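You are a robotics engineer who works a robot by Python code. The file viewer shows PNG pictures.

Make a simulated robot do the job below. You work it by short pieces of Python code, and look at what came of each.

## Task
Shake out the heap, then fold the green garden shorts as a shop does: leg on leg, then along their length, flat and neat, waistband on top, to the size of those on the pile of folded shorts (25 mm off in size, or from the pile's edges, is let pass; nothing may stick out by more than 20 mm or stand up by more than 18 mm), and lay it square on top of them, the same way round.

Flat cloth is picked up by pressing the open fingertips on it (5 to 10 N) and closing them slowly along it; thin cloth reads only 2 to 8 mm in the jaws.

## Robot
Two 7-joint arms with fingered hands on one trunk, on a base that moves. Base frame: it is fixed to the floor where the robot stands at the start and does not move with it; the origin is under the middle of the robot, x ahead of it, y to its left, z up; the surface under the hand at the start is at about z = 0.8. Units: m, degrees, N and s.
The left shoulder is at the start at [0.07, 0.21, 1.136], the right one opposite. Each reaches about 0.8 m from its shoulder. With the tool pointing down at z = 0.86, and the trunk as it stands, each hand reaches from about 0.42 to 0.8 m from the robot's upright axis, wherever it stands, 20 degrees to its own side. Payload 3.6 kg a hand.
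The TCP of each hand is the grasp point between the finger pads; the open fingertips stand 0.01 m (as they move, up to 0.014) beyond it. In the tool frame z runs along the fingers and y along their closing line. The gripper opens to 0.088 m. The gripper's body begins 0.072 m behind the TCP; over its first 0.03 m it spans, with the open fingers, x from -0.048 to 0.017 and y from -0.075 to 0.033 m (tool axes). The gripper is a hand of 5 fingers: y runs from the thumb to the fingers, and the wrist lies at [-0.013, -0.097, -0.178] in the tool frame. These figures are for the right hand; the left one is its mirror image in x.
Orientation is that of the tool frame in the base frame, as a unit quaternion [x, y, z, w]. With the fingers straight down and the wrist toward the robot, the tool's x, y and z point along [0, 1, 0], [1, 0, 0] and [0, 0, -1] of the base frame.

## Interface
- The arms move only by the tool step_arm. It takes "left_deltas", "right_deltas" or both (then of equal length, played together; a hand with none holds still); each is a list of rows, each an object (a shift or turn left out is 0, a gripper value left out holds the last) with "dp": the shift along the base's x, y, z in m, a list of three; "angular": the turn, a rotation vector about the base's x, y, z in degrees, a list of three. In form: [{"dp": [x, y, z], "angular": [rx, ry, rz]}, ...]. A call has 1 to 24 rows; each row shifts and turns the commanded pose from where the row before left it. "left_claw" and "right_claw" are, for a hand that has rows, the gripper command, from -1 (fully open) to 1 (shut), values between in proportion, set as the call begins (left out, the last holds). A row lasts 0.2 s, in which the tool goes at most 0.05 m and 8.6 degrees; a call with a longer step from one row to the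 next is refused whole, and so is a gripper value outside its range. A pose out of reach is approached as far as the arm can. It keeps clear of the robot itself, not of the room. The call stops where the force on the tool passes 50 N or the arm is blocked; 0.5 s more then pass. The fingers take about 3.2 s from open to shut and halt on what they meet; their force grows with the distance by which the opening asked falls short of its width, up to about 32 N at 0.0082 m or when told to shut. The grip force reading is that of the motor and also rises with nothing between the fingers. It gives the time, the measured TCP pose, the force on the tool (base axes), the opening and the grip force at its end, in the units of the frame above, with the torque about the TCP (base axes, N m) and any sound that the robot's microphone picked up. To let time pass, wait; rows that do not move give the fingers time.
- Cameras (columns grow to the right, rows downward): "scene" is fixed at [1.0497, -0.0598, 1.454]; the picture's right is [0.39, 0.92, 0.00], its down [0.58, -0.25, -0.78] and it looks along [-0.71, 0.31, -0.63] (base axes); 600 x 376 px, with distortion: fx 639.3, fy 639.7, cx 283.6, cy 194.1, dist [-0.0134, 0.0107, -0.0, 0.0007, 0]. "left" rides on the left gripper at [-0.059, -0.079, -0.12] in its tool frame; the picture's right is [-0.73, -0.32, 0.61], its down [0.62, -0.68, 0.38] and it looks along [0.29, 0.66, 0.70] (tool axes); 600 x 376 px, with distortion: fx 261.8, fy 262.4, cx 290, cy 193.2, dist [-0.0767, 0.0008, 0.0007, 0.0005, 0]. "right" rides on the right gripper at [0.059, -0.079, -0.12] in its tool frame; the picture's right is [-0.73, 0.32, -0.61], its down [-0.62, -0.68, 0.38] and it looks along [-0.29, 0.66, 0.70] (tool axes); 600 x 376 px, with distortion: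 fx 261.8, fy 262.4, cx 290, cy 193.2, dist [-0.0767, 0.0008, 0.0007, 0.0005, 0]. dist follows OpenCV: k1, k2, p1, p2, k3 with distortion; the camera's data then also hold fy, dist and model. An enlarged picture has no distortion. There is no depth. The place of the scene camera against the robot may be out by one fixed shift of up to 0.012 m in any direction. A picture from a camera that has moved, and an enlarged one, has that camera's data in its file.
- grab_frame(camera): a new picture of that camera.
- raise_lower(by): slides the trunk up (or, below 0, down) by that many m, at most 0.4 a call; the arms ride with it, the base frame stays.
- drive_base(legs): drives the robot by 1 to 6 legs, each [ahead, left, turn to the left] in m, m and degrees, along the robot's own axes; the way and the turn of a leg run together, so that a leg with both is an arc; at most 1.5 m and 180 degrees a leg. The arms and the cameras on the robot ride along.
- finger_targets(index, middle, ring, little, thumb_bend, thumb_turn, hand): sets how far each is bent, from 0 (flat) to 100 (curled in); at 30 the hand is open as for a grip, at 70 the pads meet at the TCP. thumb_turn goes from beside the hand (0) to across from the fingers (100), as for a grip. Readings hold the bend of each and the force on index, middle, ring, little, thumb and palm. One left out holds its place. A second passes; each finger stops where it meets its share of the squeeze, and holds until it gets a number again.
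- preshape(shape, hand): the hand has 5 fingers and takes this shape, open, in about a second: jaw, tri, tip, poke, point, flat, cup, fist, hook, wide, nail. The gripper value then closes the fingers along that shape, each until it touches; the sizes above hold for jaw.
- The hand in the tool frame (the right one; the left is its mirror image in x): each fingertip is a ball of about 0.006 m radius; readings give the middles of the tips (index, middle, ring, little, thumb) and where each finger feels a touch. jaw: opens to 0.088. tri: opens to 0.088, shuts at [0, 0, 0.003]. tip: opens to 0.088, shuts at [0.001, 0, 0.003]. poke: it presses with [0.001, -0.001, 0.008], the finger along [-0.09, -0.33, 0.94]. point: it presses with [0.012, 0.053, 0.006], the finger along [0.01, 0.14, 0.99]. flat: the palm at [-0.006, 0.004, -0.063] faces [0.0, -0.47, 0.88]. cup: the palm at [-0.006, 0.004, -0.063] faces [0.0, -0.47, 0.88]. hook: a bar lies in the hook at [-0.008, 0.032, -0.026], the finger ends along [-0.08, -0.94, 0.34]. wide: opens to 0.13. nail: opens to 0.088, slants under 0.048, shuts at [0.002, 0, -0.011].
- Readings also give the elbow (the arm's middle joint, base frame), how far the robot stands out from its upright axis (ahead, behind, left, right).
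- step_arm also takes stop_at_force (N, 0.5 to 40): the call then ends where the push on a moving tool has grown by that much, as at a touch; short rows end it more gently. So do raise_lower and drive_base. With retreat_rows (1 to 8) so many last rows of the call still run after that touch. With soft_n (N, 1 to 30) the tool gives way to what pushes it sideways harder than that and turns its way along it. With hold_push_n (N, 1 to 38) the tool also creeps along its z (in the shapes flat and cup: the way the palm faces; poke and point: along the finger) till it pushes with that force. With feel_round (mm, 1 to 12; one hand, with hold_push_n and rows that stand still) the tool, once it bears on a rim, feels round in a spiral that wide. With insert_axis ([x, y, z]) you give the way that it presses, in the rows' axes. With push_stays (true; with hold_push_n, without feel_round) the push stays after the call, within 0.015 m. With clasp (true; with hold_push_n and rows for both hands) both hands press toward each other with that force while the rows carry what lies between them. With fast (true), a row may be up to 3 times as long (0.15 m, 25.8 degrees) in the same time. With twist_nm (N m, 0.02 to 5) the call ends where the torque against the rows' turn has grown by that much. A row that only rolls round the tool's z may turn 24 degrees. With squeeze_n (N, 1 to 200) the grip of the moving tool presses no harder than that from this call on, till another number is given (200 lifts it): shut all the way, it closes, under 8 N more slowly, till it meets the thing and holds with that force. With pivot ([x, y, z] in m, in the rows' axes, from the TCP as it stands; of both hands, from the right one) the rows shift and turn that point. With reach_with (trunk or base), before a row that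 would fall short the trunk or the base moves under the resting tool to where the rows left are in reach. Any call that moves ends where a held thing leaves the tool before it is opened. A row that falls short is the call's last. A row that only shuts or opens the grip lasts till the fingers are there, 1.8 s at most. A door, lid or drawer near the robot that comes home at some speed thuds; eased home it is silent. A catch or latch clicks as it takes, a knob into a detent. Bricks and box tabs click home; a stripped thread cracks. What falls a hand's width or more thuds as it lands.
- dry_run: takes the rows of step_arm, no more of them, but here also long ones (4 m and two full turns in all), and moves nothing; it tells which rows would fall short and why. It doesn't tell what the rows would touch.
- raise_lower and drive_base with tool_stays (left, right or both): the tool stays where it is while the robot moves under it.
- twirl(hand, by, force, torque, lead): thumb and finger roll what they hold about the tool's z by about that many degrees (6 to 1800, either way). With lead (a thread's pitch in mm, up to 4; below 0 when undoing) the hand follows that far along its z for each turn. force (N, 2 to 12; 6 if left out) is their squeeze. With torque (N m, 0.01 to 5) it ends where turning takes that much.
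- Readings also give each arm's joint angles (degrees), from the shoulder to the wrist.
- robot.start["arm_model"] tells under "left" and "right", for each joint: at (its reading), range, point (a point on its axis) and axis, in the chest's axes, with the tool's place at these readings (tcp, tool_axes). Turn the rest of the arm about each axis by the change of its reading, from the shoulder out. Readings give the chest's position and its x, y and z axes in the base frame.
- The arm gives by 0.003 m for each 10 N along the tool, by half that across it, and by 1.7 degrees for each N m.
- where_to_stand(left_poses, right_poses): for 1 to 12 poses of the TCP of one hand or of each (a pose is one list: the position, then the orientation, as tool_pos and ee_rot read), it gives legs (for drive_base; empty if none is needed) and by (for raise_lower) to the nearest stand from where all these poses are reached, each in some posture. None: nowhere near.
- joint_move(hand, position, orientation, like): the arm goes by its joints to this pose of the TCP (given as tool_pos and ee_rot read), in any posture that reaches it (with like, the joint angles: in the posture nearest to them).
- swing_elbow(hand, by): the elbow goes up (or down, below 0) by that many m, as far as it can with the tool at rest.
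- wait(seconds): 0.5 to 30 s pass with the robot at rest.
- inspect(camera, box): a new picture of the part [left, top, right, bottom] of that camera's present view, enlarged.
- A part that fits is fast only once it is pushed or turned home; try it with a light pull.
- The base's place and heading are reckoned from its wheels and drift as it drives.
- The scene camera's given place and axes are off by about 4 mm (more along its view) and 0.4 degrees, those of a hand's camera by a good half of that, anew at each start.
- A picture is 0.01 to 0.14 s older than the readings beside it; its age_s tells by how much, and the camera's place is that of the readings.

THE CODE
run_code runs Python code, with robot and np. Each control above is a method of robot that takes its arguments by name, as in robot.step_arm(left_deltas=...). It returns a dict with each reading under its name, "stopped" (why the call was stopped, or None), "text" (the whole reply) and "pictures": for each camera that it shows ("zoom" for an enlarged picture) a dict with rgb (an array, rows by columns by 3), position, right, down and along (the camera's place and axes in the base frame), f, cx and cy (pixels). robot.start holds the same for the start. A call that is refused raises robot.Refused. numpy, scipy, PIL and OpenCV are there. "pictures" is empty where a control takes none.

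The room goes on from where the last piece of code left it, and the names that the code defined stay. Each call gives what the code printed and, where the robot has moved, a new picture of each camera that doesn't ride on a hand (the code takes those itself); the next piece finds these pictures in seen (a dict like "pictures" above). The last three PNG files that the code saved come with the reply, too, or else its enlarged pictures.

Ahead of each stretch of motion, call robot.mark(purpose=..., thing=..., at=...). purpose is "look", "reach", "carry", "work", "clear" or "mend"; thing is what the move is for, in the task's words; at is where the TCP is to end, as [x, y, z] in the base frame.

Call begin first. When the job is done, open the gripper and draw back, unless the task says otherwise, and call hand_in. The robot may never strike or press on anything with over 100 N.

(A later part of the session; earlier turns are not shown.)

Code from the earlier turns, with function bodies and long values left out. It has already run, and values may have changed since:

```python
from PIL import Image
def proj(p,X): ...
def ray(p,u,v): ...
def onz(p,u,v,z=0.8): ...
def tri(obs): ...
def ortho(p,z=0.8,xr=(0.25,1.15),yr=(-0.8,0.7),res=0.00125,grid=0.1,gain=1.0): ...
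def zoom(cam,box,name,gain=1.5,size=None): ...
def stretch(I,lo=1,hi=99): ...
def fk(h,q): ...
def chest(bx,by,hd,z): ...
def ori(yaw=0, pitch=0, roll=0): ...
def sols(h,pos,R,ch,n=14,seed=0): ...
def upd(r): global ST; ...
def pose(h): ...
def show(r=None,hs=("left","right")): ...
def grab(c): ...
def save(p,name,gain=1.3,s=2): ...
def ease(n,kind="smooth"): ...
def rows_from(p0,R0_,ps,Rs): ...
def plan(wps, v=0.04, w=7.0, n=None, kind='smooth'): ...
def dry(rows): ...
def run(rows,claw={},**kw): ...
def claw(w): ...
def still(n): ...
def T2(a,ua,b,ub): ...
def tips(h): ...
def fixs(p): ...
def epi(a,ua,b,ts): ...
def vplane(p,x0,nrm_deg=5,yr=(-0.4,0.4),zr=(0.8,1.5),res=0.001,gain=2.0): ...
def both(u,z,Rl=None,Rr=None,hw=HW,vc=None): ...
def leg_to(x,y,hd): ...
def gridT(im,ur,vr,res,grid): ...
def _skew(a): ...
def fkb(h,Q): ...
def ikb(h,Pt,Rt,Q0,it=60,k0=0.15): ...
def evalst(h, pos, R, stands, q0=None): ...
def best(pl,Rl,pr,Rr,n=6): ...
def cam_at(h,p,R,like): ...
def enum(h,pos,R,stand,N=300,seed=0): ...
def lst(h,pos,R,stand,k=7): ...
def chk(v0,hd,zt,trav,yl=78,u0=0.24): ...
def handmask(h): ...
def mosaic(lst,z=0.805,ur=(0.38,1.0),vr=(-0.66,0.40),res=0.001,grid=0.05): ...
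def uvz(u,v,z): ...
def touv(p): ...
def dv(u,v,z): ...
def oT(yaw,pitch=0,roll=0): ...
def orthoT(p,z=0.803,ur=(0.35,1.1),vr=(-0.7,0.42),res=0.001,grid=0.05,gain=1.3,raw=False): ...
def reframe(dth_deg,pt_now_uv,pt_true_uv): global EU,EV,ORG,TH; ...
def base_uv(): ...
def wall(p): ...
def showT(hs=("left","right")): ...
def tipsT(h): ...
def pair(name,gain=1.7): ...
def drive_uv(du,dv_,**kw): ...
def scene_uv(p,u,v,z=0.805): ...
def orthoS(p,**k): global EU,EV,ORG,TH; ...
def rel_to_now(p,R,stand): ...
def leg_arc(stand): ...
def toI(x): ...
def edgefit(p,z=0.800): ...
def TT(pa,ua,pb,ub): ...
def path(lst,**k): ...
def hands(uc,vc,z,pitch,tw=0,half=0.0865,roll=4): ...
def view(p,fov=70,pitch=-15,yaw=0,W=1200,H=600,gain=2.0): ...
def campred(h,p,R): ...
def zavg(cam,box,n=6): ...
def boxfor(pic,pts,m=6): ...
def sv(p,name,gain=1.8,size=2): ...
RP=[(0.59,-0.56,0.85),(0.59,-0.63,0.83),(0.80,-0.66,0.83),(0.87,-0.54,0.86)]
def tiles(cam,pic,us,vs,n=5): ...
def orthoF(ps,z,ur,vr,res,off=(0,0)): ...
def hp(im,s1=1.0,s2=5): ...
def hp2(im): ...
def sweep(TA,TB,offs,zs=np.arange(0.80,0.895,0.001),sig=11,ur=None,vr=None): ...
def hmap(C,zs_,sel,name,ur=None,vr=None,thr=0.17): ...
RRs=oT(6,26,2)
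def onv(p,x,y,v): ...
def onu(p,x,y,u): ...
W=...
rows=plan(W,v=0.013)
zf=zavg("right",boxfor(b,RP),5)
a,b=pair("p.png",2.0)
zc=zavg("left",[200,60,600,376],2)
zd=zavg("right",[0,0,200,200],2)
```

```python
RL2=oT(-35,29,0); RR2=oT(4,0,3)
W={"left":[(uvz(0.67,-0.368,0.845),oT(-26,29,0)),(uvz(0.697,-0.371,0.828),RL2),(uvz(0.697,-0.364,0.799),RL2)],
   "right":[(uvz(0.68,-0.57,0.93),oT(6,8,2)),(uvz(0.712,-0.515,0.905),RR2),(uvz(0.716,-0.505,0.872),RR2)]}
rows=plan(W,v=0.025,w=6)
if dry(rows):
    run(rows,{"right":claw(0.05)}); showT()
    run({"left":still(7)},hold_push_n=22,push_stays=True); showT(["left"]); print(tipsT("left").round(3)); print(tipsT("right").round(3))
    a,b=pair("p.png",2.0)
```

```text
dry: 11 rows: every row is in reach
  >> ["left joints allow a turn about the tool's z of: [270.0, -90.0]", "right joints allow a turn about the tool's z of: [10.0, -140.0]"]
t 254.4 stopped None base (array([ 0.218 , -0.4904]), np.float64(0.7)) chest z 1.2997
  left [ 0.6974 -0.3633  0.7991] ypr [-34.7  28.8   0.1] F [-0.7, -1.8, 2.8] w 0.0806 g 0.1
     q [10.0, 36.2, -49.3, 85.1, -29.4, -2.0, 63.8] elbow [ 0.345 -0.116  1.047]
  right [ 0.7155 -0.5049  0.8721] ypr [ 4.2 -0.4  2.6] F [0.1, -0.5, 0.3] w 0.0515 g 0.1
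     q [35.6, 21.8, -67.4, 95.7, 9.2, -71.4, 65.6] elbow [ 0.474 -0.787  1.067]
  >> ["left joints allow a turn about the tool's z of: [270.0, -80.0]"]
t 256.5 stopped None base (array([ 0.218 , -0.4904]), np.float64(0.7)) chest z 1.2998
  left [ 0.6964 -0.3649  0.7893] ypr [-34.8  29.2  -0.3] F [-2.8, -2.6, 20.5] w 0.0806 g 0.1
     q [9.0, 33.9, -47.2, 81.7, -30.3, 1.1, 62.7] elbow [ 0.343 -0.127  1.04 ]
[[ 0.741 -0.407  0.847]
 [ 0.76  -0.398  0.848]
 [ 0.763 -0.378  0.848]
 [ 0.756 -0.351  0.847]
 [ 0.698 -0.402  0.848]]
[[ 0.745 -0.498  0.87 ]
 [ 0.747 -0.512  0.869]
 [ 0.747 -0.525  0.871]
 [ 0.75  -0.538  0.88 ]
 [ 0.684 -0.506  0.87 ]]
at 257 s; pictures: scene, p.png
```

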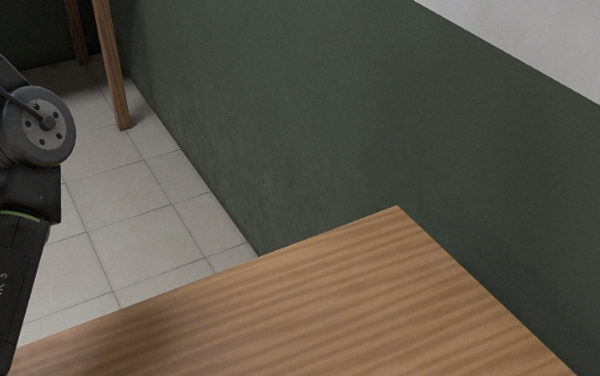

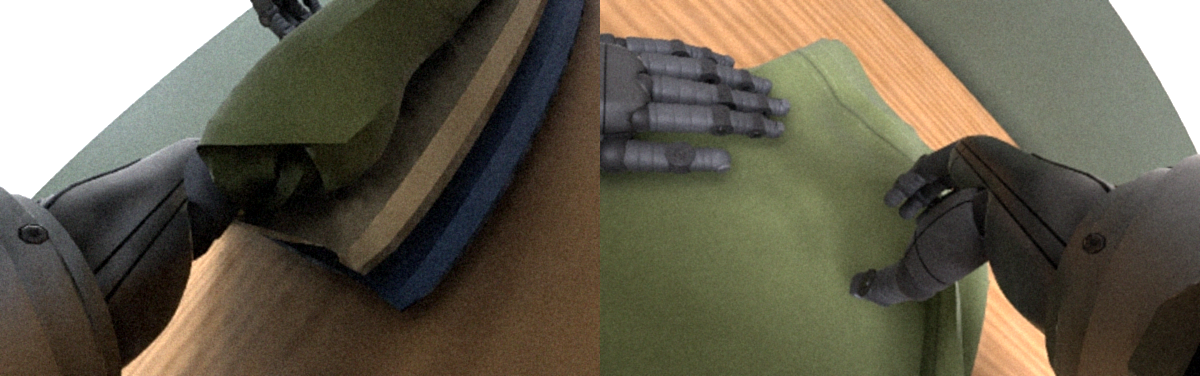

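```python
robot.mark(purpose="work",thing="green garden shorts, stroke the side seam out",at=[float(x) for x in uvz(0.716,-0.62,0.855)])
W={"right":[(uvz(0.716,-0.508,0.858),RR2),(uvz(0.716,-0.522,0.855),RR2),(uvz(0.718,-0.60,0.854),RR2),(uvz(0.719,-0.63,0.856),RR2),(uvz(0.718,-0.655,0.885),RR2),(uvz(0.715,-0.66,0.93),oT(4,6,3))]}
rows=plan(W,v=0.014)
if dry(rows):
    run(rows); showT()
    a,b=pair("p.png",2.0)
    zd=zavg("right",[0,60,330,376],3); sv(zd,"zd.png",1.9)
    toI(orthoT(zd,0.85,(0.55,0.92),(-0.72,-0.30),res=0.0005,gain=1.9)).save("m.png"); print(touv(zd["position"]))
```

```text
dry: 18 rows: every row is in reach
  >> ["right joints allow a turn about the tool's z of: [20.0, -220.0]"]
t 262.2 stopped None base (array([ 0.218 , -0.4904]), np.float64(0.7)) chest z 1.3006
  left [ 0.6963 -0.3654  0.7894] ypr [-34.9  29.5  -0.1] F [-3.7, -1.9, 22.4] w 0.0806 g 0.1
     q [8.5, 33.3, -46.3, 81.2, -30.7, 1.8, 62.2] elbow [ 0.341 -0.128  1.039]
  right [ 0.7156 -0.6595  0.9294] ypr [3.7 5.9 3.1] F [0.1, -0.2, -0.2] w 0.0496 g 0.0
     q [32.7, 50.1, -60.4, 114.3, 16.2, -61.4, 64.1] elbow [ 0.425 -0.919  1.127]
[ 0.6203 -0.6131  1.0442]
at 262 s; pictures: scene, p.png, zd.png, m.png
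```

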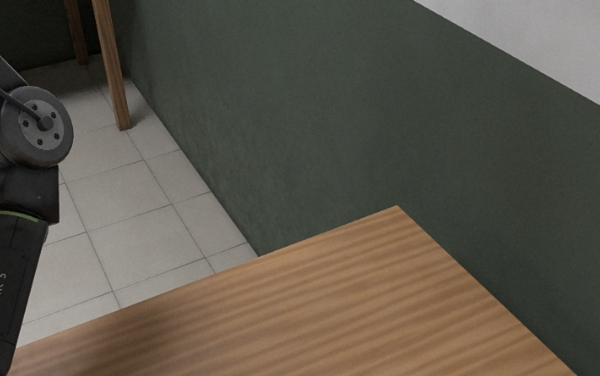

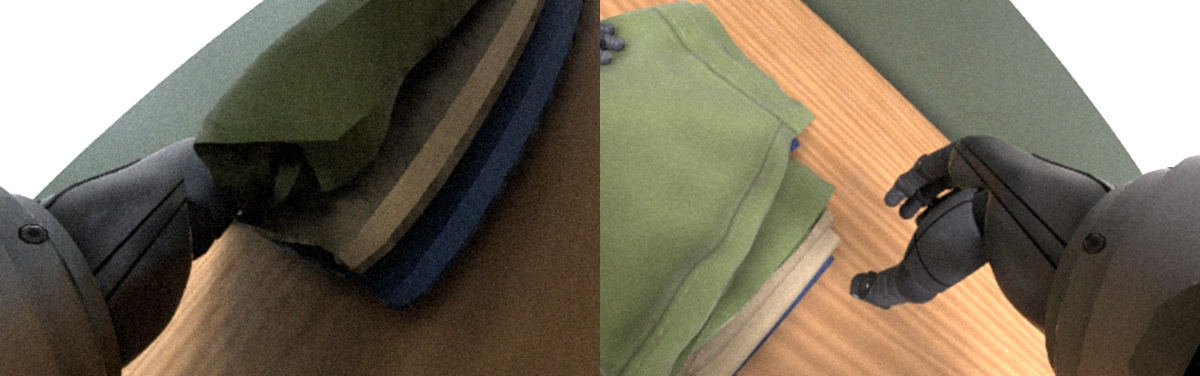

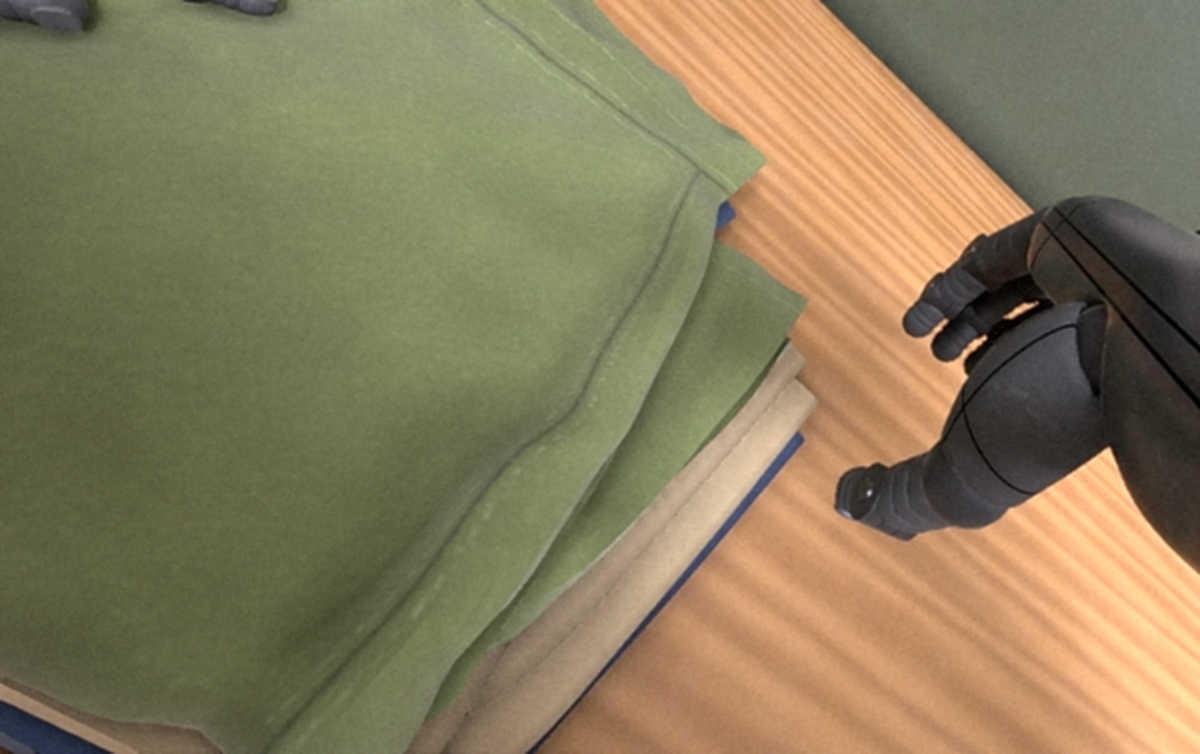

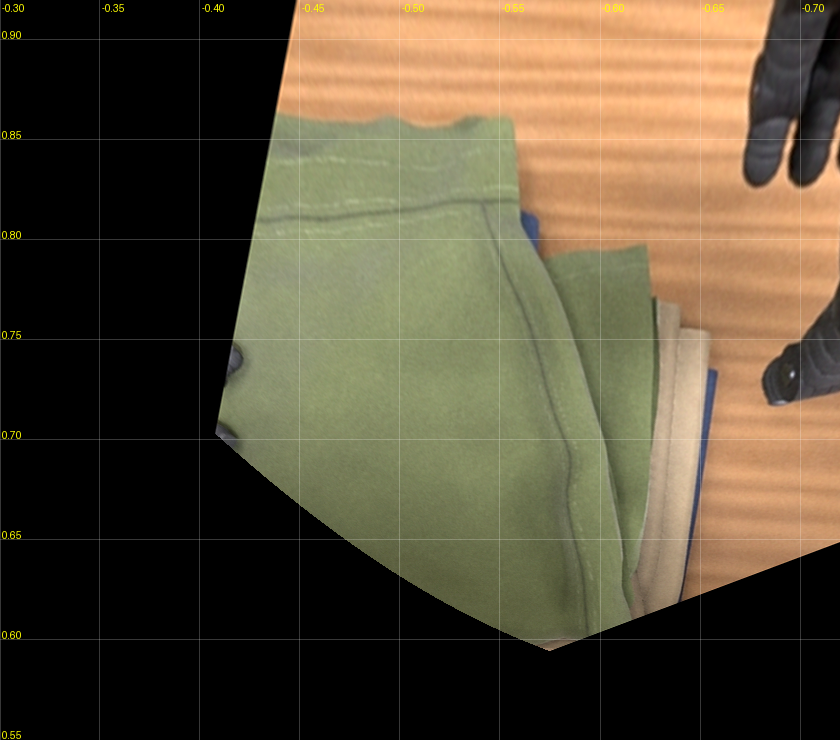

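```python
p,R=pose("left"); TLF=(tips("left")-p)@R; print(TLF.round(3))
RL3=oT(-14,13,0); RR3=oT(25,0,3)
pl=uvz(0.843,-0.383,0.858)-RL3@TLF[1]; print(touv(pl), np.array([touv(pl+RL3@t) for t in TLF]).round(3))
robot.mark(purpose="work",thing="green garden shorts, hold the waistband and draw the legs out to the pile's edge",at=[float(x) for x in uvz(0.752,-0.606,0.84)])
W={"left":[(uvz(0.70,-0.366,0.83),oT(-33,27,0)),(pl+dv(-0.015,0,0.03),RL3),(pl,RL3)],
   "right":[(uvz(0.73,-0.64,0.925),oT(12,3,3)),(uvz(0.75,-0.61,0.895),RR3),(uvz(0.752,-0.606,0.866),RR3)]}
rows=plan(W,v=0.022,w=6)
if dry(rows):
    run(rows,{"right":claw(0.006)}); showT()
    run({"left":still(7)},hold_push_n=12,push_stays=True); showT(["left"]); print(tipsT("left").round(3)); print(tipsT("right").round(3))
    a,b=pair("p.png",1.8)
    zd=zavg("right",[100,60,400,376],2); sv(zd,"zd.png",1.9)
```

```text
[[-0.009  0.08  -0.02 ]
 [ 0.009  0.089 -0.016]
 [ 0.028  0.082 -0.02 ]
 [ 0.045  0.064 -0.031]
 [-0.029  0.049 -0.04 ]]
[ 0.7603 -0.3716  0.8219] [[ 0.829 -0.398  0.86 ]
 [ 0.843 -0.383  0.858]
 [ 0.84  -0.363  0.86 ]
 [ 0.825 -0.341  0.866]
 [ 0.791 -0.409  0.872]]
dry: 9 rows: every row is in reach
  >> ["left joints allow a turn about the tool's z of: [130.0, -80.0]", "right joints allow a turn about the tool's z of: [50.0, -100.0]"]
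t 265.4 stopped None base (array([ 0.218 , -0.4904]), np.float64(0.7)) chest z 1.3002
  left [ 0.7615 -0.3703  0.8137] ypr [-14.1  12.5   0.4] F [-0.5, -1.3, 0.7] w 0.0 g 0.0
     q [32.9, 32.5, -69.3, 83.8, -1.2, -37.5, 63.0] elbow [ 0.439 -0.136  1.076]
  right [ 0.752  -0.6066  0.8657] ypr [25.1  0.2  3. ] F [0.4, -0.2, 0.2] w 0.0058 g 0.1
     q [41.0, 38.9, -68.5, 91.6, 35.1, -45.3, 34.5] elbow [ 0.47  -0.869  1.114]
  >> ["left joints allow a turn about the tool's z of: [120.0, -80.0]"]
t 267.5 stopped None base (array([ 0.218 , -0.4904]), np.float64(0.7)) chest z 1.3002
  left [ 0.7581 -0.37    0.8027] ypr [-14.2  13.7   0.3] F [0.1, -0.3, 9.6] w 0.0 g 0.2
     q [30.6, 31.5, -67.9, 81.9, -5.4, -35.4, 64.7] elbow [ 0.431 -0.14   1.069]
[[ 0.828 -0.398  0.843]
 [ 0.841 -0.381  0.843]
 [ 0.837 -0.362  0.84 ]
 [ 0.822 -0.339  0.848]
 [ 0.786 -0.412  0.853]]
[[ 0.758 -0.598  0.863]
 [ 0.764 -0.611  0.862]
 [ 0.77  -0.623  0.864]
 [ 0.778 -0.635  0.874]
 [ 0.744 -0.61   0.862]]
at 268 s; pictures: scene, p.png, zd.png
```

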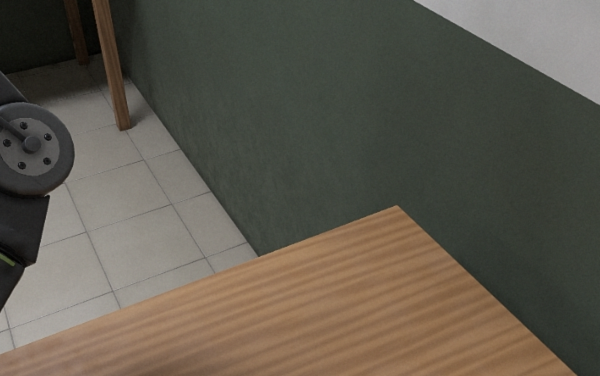

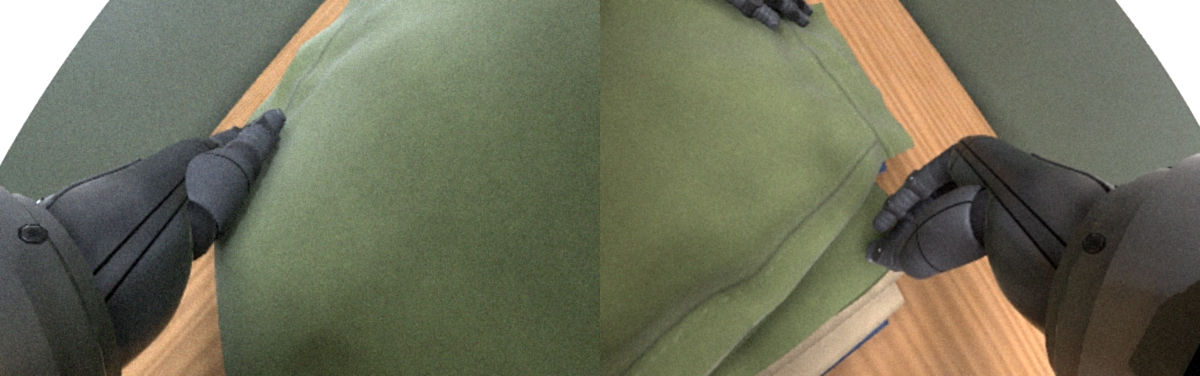

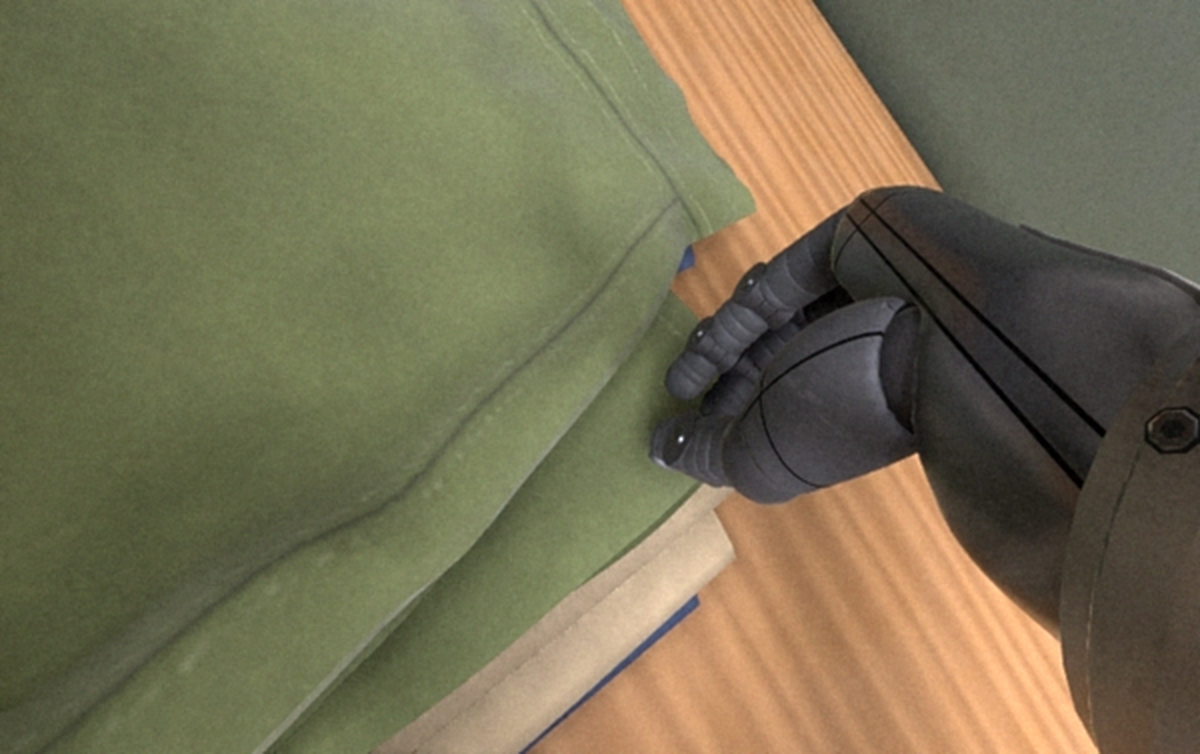

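```python
run(plan({"right":[(uvz(0.752,-0.606,0.846),RR3)]},n=3)); showT(["right"])
run({"right":still(4)},hold_push_n=5); showT(["right"])
b0=grab("right")
d=dv(-0.007,-0.024,0)
w_=np.array([0.5,1,1.2,1.2,1.2,1,0.6]); w_/=w_.sum()
run({"right":[{"dp":[float(x) for x in d*k]} for k in w_]},hold_push_n=5); showT()
a,b=pair("p.png",1.8)
toI(np.hstack([np.array(toI(orthoT(x,0.845,(0.6,0.92),(-0.70,-0.38),res=0.0005,gain=1.9))) for x in (b0,b)])).save("m.png")
```

```text
>> ["right joints allow a turn about the tool's z of: [50.0, -20.0]"]
t 268.8 stopped None base (array([ 0.218 , -0.4904]), np.float64(0.7)) chest z 1.3003
  right [ 0.752  -0.6056  0.847 ] ypr [25.2  0.3  3. ] F [0.1, -0.6, 2.2] w 0.0058 g 0.0
     q [39.9, 37.2, -68.9, 87.9, 34.1, -42.6, 33.8] elbow [ 0.47  -0.862  1.107]
  >> ["right joints allow a turn about the tool's z of: [50.0, -100.0]"]
t 270.2 stopped None base (array([ 0.218 , -0.4904]), np.float64(0.7)) chest z 1.3003
  right [ 0.7524 -0.6057  0.8447] ypr [25.2  0.3  3. ] F [0.5, -0.1, 3.3] w 0.0042 g 3.9
     q [39.8, 37.0, -68.9, 87.4, 34.1, -42.3, 33.6] elbow [ 0.47  -0.861  1.106]
  >> ["right joints allow a turn about the tool's z of: [60.0, -20.0]"]
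t 272.3 stopped None base (array([ 0.218 , -0.4904]), np.float64(0.7)) chest z 1.3003
  left [ 0.7589 -0.3701  0.8039] ypr [-14.3  14.3   0.3] F [1.0, -0.9, 12.4] w 0.0 g 0.0
     q [30.4, 31.4, -67.6, 81.8, -6.1, -35.0, 65.0] elbow [ 0.431 -0.141  1.068]
  right [ 0.7446 -0.6283  0.8448] ypr [25.2  0.4  3.1] F [-0.1, 2.6, 3.9] w 0.0021 g 0.1
     q [38.7, 40.8, -68.6, 89.5, 35.7, -40.5, 32.5] elbow [ 0.459 -0.878  1.112]
at 272 s; pictures: scene, p.png, m.png
```

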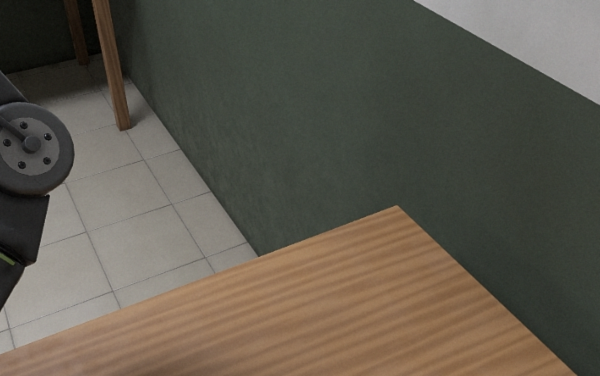

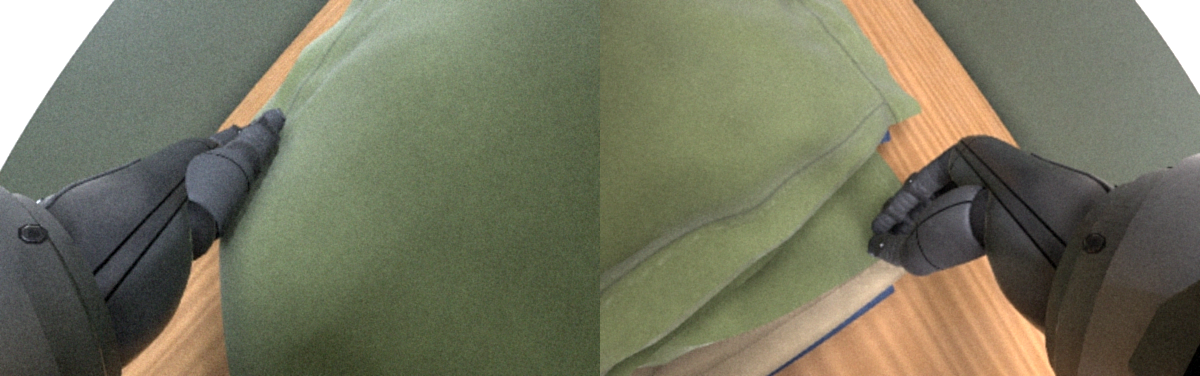

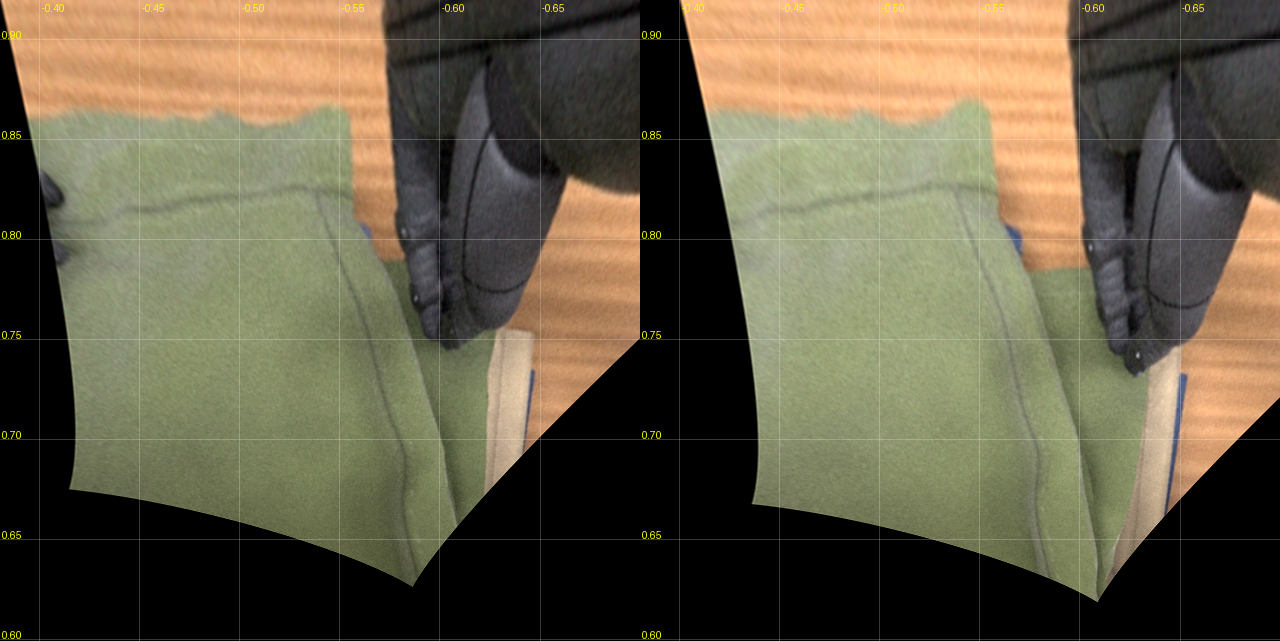

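```python
run(plan({"right":[(uvz(0.745,-0.626,0.866),RR3),(uvz(0.752,-0.612,0.872),RR3),(uvz(0.756,-0.604,0.864),RR3)]},v=0.015)); showT()
a,b=pair("p.png",1.8)
zd=zavg("right",[100,60,400,376],2); sv(zd,"zd.png",1.9)
toI(orthoT(zd,0.842,(0.6,0.92),(-0.70,-0.38),res=0.0005,gain=1.9)).save("m.png"); print(touv(zd["position"]))
```

```text
STOPPED stopped in row 4 (right hand): the held thing left the tool; the commanded pose is now the measured one
  >> ["right joints allow a turn about the tool's z of: [50.0, -100.0]", 'stopped in row 4 (right hand): the held thing left the tool; the commanded pose is now the measured one']
t 273.6 stopped stopped in row 4 (right hand): the held thing left the tool; the commanded pose is now the measured one base (array([ 0.218 , -0.4904]), np.float64(0.7)) chest z 1.3002
  left [ 0.759  -0.3703  0.8039] ypr [-14.3  14.3   0.3] F [1.1, -0.8, 12.2] w 0.0806 g 0.1
     q [30.3, 31.5, -67.5, 81.9, -6.3, -35.0, 65.1] elbow [ 0.43  -0.141  1.068]
  right [ 0.7535 -0.6111  0.8682] ypr [24.6 -0.2  2.9] F [-0.3, -0.2, 0.5] w 0.0075 g 0.0
     q [41.0, 39.0, -67.7, 91.3, 35.8, -46.1, 33.8] elbow [ 0.471 -0.87   1.115]
[ 0.659  -0.5956  0.9919]
at 274 s; pictures: scene, p.png, zd.png, m.png
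```

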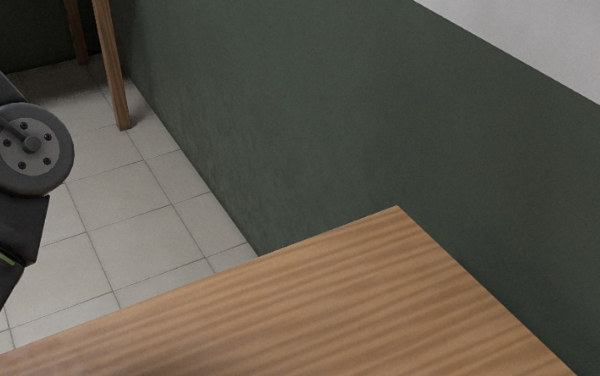

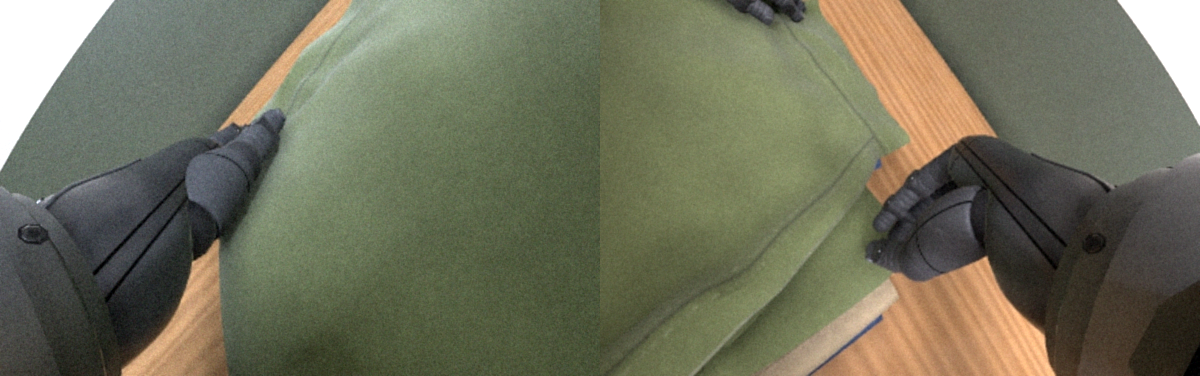

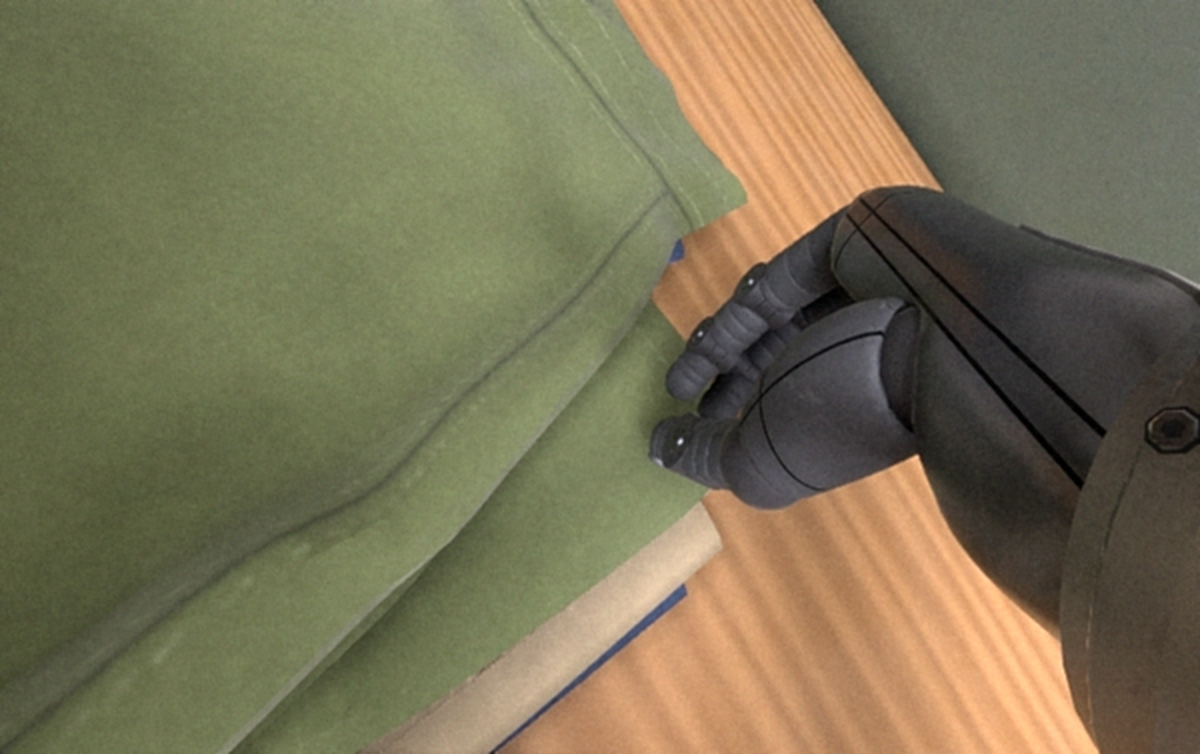

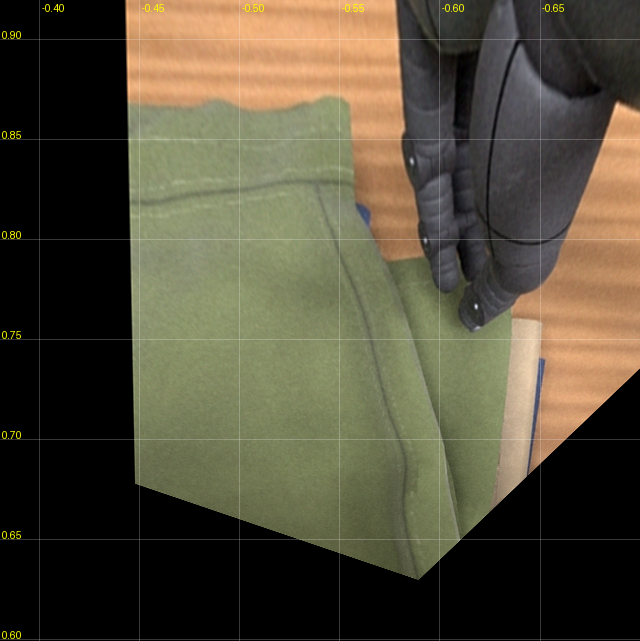

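```python
run(plan({"right":[(uvz(0.748,-0.606,0.858),RR3),(uvz(0.747,-0.605,0.8445),RR3)]},n=3),{"right":claw(0.018)})
run({"right":still(4)},hold_push_n=9); showT(["right"])
d=dv(-0.005,-0.022,0)
run({"right":[{"dp":[float(x) for x in d*k]} for k in w_]},hold_push_n=9); showT()
a,b=pair("p.png",1.8)
toI(orthoT(b,0.838,(0.6,0.92),(-0.70,-0.38),res=0.0005,gain=1.9)).save("m.png"); print(touv(b["position"]))
```

```text
>> ["right joints allow a turn about the tool's z of: [50.0, -100.0]"]
  >> ["right joints allow a turn about the tool's z of: [50.0, -100.0]"]
t 275.6 stopped None base (array([ 0.218 , -0.4904]), np.float64(0.7)) chest z 1.3003
  right [ 0.7471 -0.6047  0.8455] ypr [25.1  0.1  2.9] F [0.1, -2.0, 8.6] w 0.0157 g 0.0
     q [38.8, 37.1, -68.1, 88.6, 33.1, -43.4, 34.1] elbow [ 0.467 -0.862  1.104]
  >> ["right joints allow a turn about the tool's z of: [50.0, -20.0]"]
t 277.7 stopped None base (array([ 0.218 , -0.4904]), np.float64(0.7)) chest z 1.3002
  left [ 0.7591 -0.3701  0.8041] ypr [-14.1  14.3   0.3] F [1.7, -1.4, 12.3] w 0.0 g 0.0
     q [30.4, 31.4, -67.5, 81.8, -6.2, -35.0, 65.0] elbow [ 0.431 -0.141  1.068]
  right [ 0.7426 -0.6245  0.8441] ypr [25.2  0.4  3. ] F [0.8, 3.0, 5.7] w 0.017 g 5.4
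     q [37.9, 40.3, -67.8, 89.9, 34.6, -41.2, 32.7] elbow [ 0.457 -0.876  1.109]
[ 0.647  -0.6108  0.967 ]
at 278 s; pictures: scene, p.png, m.png
```

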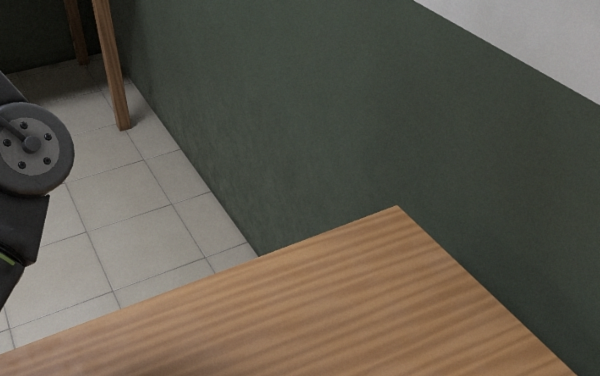

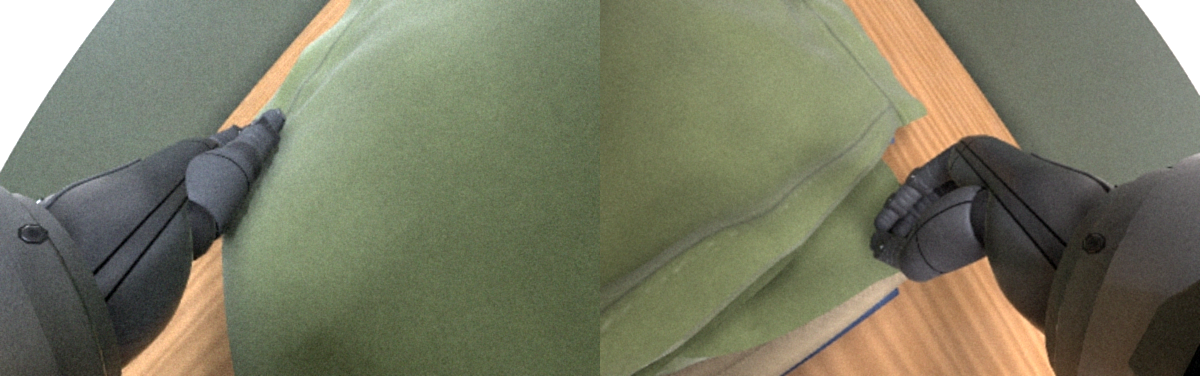

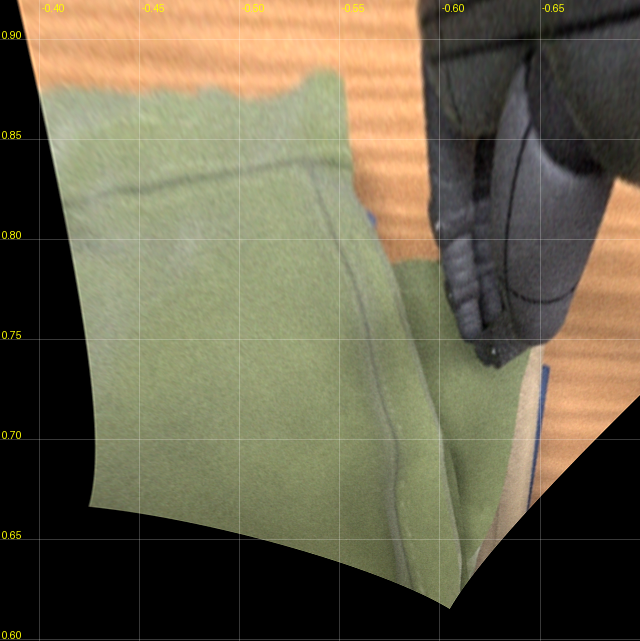

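```python
robot.mark(purpose="work",thing="green garden shorts, pat the right edge and the fold flat",at=[float(x) for x in uvz(0.705,-0.607,0.79)])
RR4=oT(33,29,0); RL4=oT(-10,30,0)
W={"left":[(uvz(0.755,-0.372,0.84),oT(-14,15,0)),(uvz(0.66,-0.42,0.86),oT(-11,26,0))],"right":[(uvz(0.742,-0.625,0.875),RR3),(uvz(0.715,-0.615,0.905),oT(31,22,1))]}
rows=plan(W,v=0.025,w=6)
if dry(rows):
    run(rows,{"right":claw(0.05)}); showT()
    r=upd(robot.preshape(shape="flat",hand="right")); print(r["stopped"])
    a,b=pair("p.png",1.8)
    zd=zavg("right",[0,30,330,376],2); sv(zd,"zd.png",1.9)
    zc=zavg("left",[250,0,600,376],2)
    Image.fromarray(np.vstack([view(zc,100,-18,-10,H=450,gain=2.0),view(zd,100,-30,20,H=600,gain=2.0)])).save("m.png"); print(touv(zc["position"]),touv(zd["position"]))
```

```text
dry: 8 rows: every row is in reach
  >> ["left joints allow a turn about the tool's z of: [110.0, -70.0]", "right joints allow a turn about the tool's z of: [90.0, -300.0]"]
t 279.9 stopped None base (array([ 0.218 , -0.4904]), np.float64(0.7)) chest z 1.2999
  left [ 0.6583 -0.4198  0.8544] ypr [-10.9  24.2  -0. ] F [-0.6, -1.9, 0.9] w 0.0 g 0.0
     q [13.2, 33.9, -64.6, 107.7, -33.0, -52.6, 76.5] elbow [ 0.355 -0.13   1.041]
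  right [ 0.715  -0.6173  0.9019] ypr [31.  21.6  0.9] F [0.4, -0.1, -0.4] w 0.0506 g 0.1
     q [21.6, 49.1, -55.9, 107.9, 9.3, -27.7, 43.5] elbow [ 0.392 -0.916  1.102]
None
[ 0.5277 -0.4538  0.9323] [ 0.5833 -0.6288  0.986 ]
at 281 s; pictures: scene, p.png, zd.png, m.png
```

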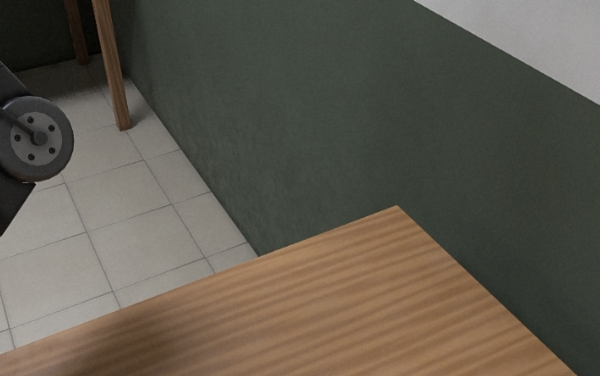

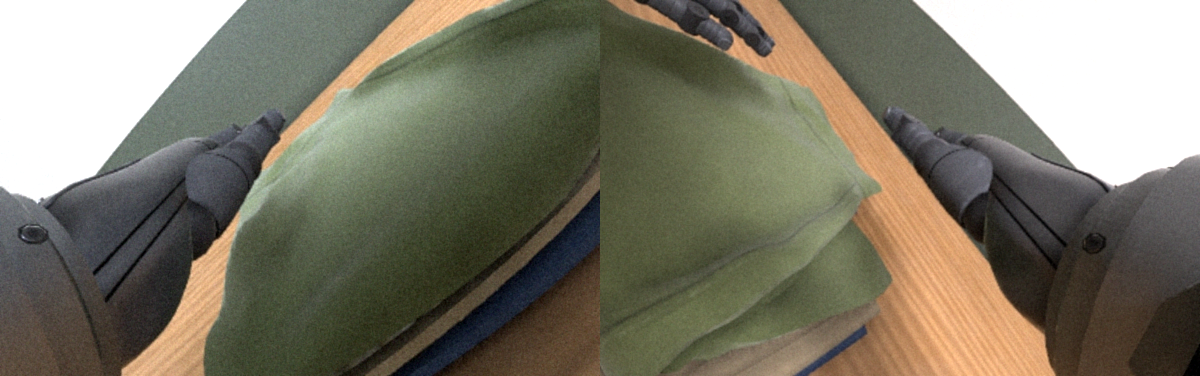

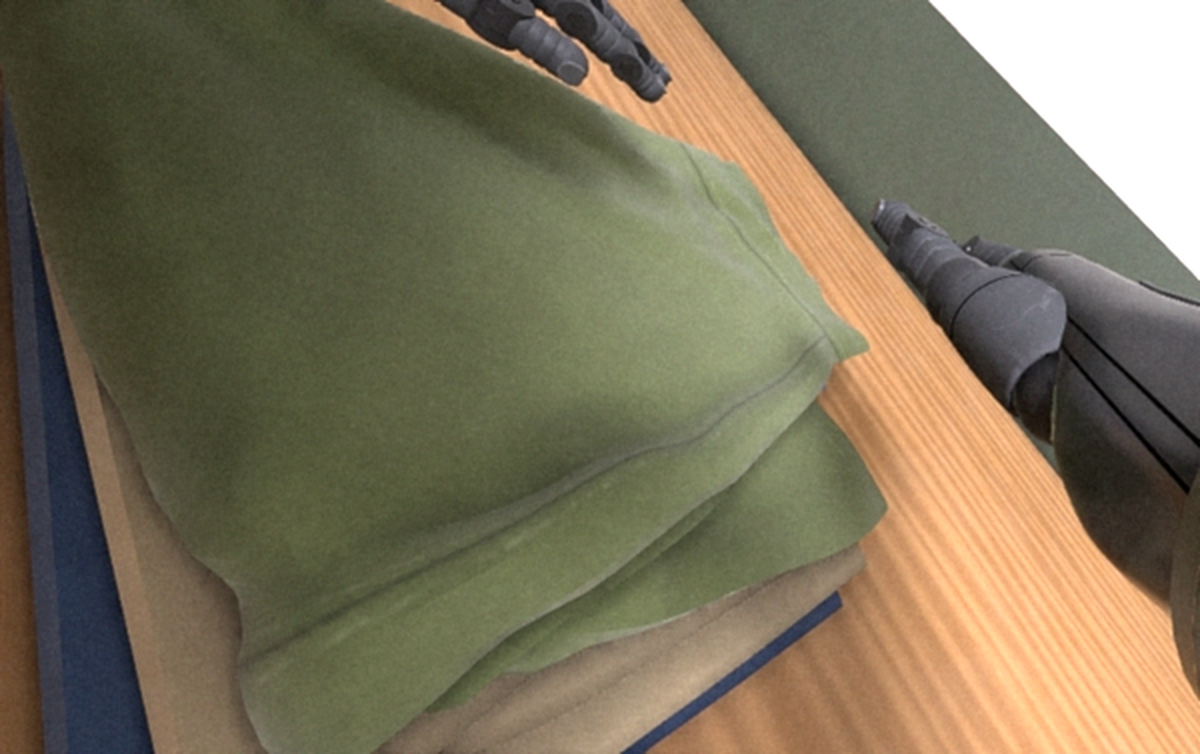

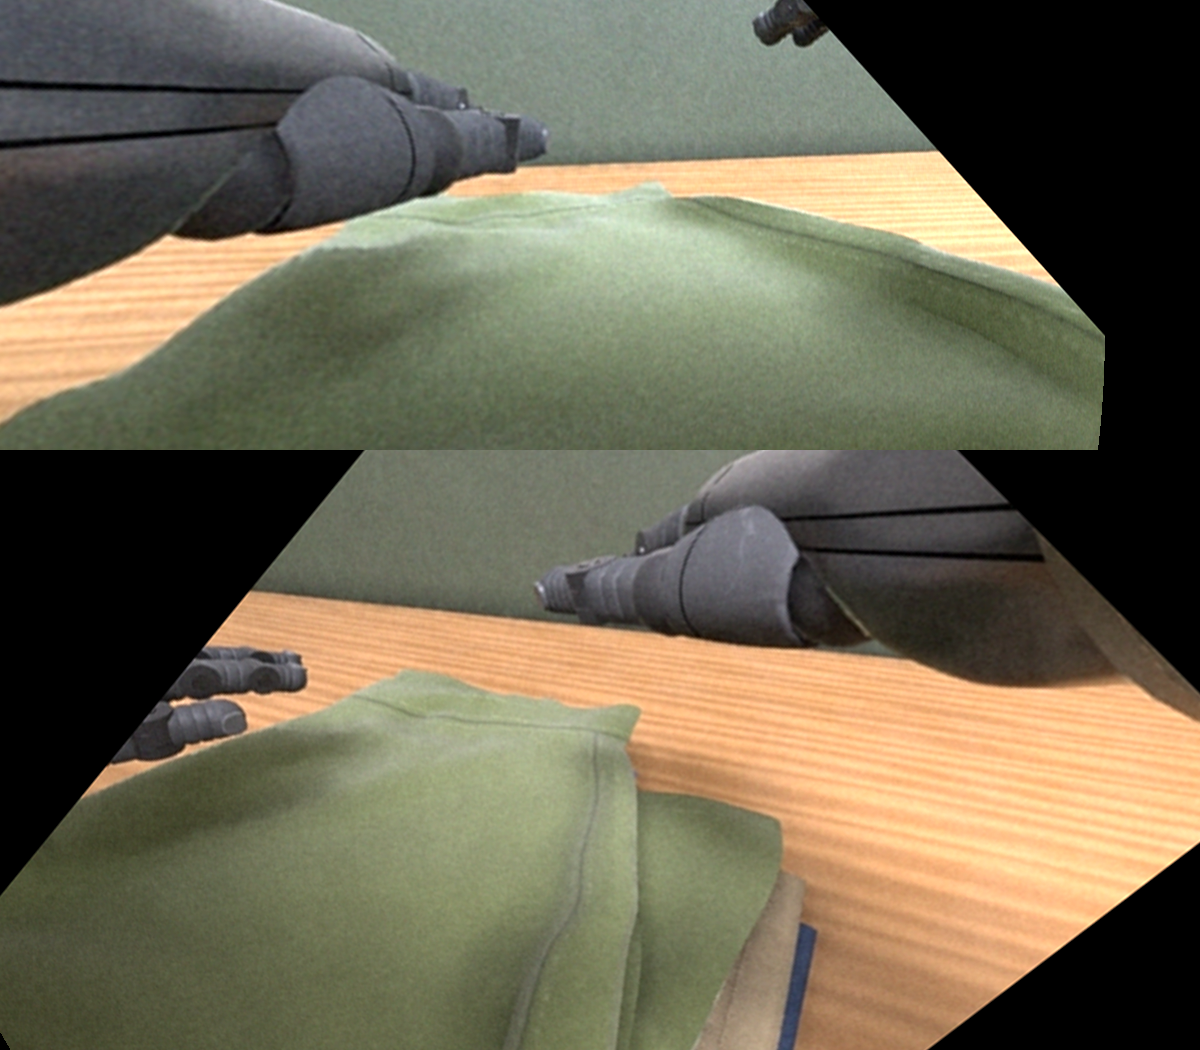

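```python
W={"left":[(uvz(0.628,-0.447,0.835),RL4),(uvz(0.622,-0.448,0.797),RL4)],"right":[(uvz(0.702,-0.598,0.84),RR4),(uvz(0.702,-0.603,0.799),RR4)]}
rows=plan(W,v=0.025,w=6)
if dry(rows):
    run(rows); showT()
    run({"left":still(9),"right":still(9)},hold_push_n=24); showT(); print(tipsT("left").round(3)); print(tipsT("right").round(3))
    a,b=pair("p.png",2.2)
```

```text
dry: 6 rows: every row is in reach
  >> ["left joints allow a turn about the tool's z of: [120.0, -80.0]", "right joints allow a turn about the tool's z of: [50.0, -280.0]"]
t 282.5 stopped None base (array([ 0.218 , -0.4904]), np.float64(0.7)) chest z 1.3004
  left [ 0.6212 -0.4477  0.7975] ypr [-10.   29.9  -0.1] F [-0.8, -2.2, 2.4] w 0.0 g 0.0
     q [5.7, 26.3, -67.0, 94.6, -58.1, -49.7, 93.5] elbow [ 0.322 -0.168  1.016]
  right [ 0.7006 -0.603   0.7988] ypr [32.6 29.   0.2] F [0.9, 0.1, 0.0] w 0.0806 g 0.1
     q [5.5, 32.7, -43.0, 86.0, -12.3, -4.3, 42.9] elbow [ 0.341 -0.849  1.035]
  >> ["left joints allow a turn about the tool's z of: [120.0, -80.0]", "right joints allow a turn about the tool's z of: [50.0, -280.0]"]
t 285.0 stopped None base (array([ 0.218 , -0.4904]), np.float64(0.7)) chest z 1.3005
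  left [ 0.6208 -0.448   0.787 ] ypr [-9.7 30.7 -0.6] F [0.9, 0.7, 24.7] w 0.0 g 0.0
     q [5.6, 25.0, -66.8, 90.7, -61.3, -48.2, 97.4] elbow [ 0.323 -0.175  1.014]
  right [ 0.6994 -0.6012  0.7884] ypr [32.3 29.2  1.1] F [1.1, -0.6, 23.3] w 0.0806 g 0.1
     q [6.0, 30.9, -42.8, 82.1, -12.3, -1.6, 42.7] elbow [ 0.344 -0.841  1.031]
[[ 0.677 -0.468  0.846]
 [ 0.689 -0.45   0.848]
 [ 0.685 -0.431  0.846]
 [ 0.666 -0.409  0.846]
 [ 0.635 -0.484  0.847]]
[[ 0.745 -0.56   0.846]
 [ 0.762 -0.572  0.847]
 [ 0.766 -0.591  0.845]
 [ 0.759 -0.62   0.845]
 [ 0.701 -0.561  0.847]]
at 285 s; pictures: scene, p.png
```

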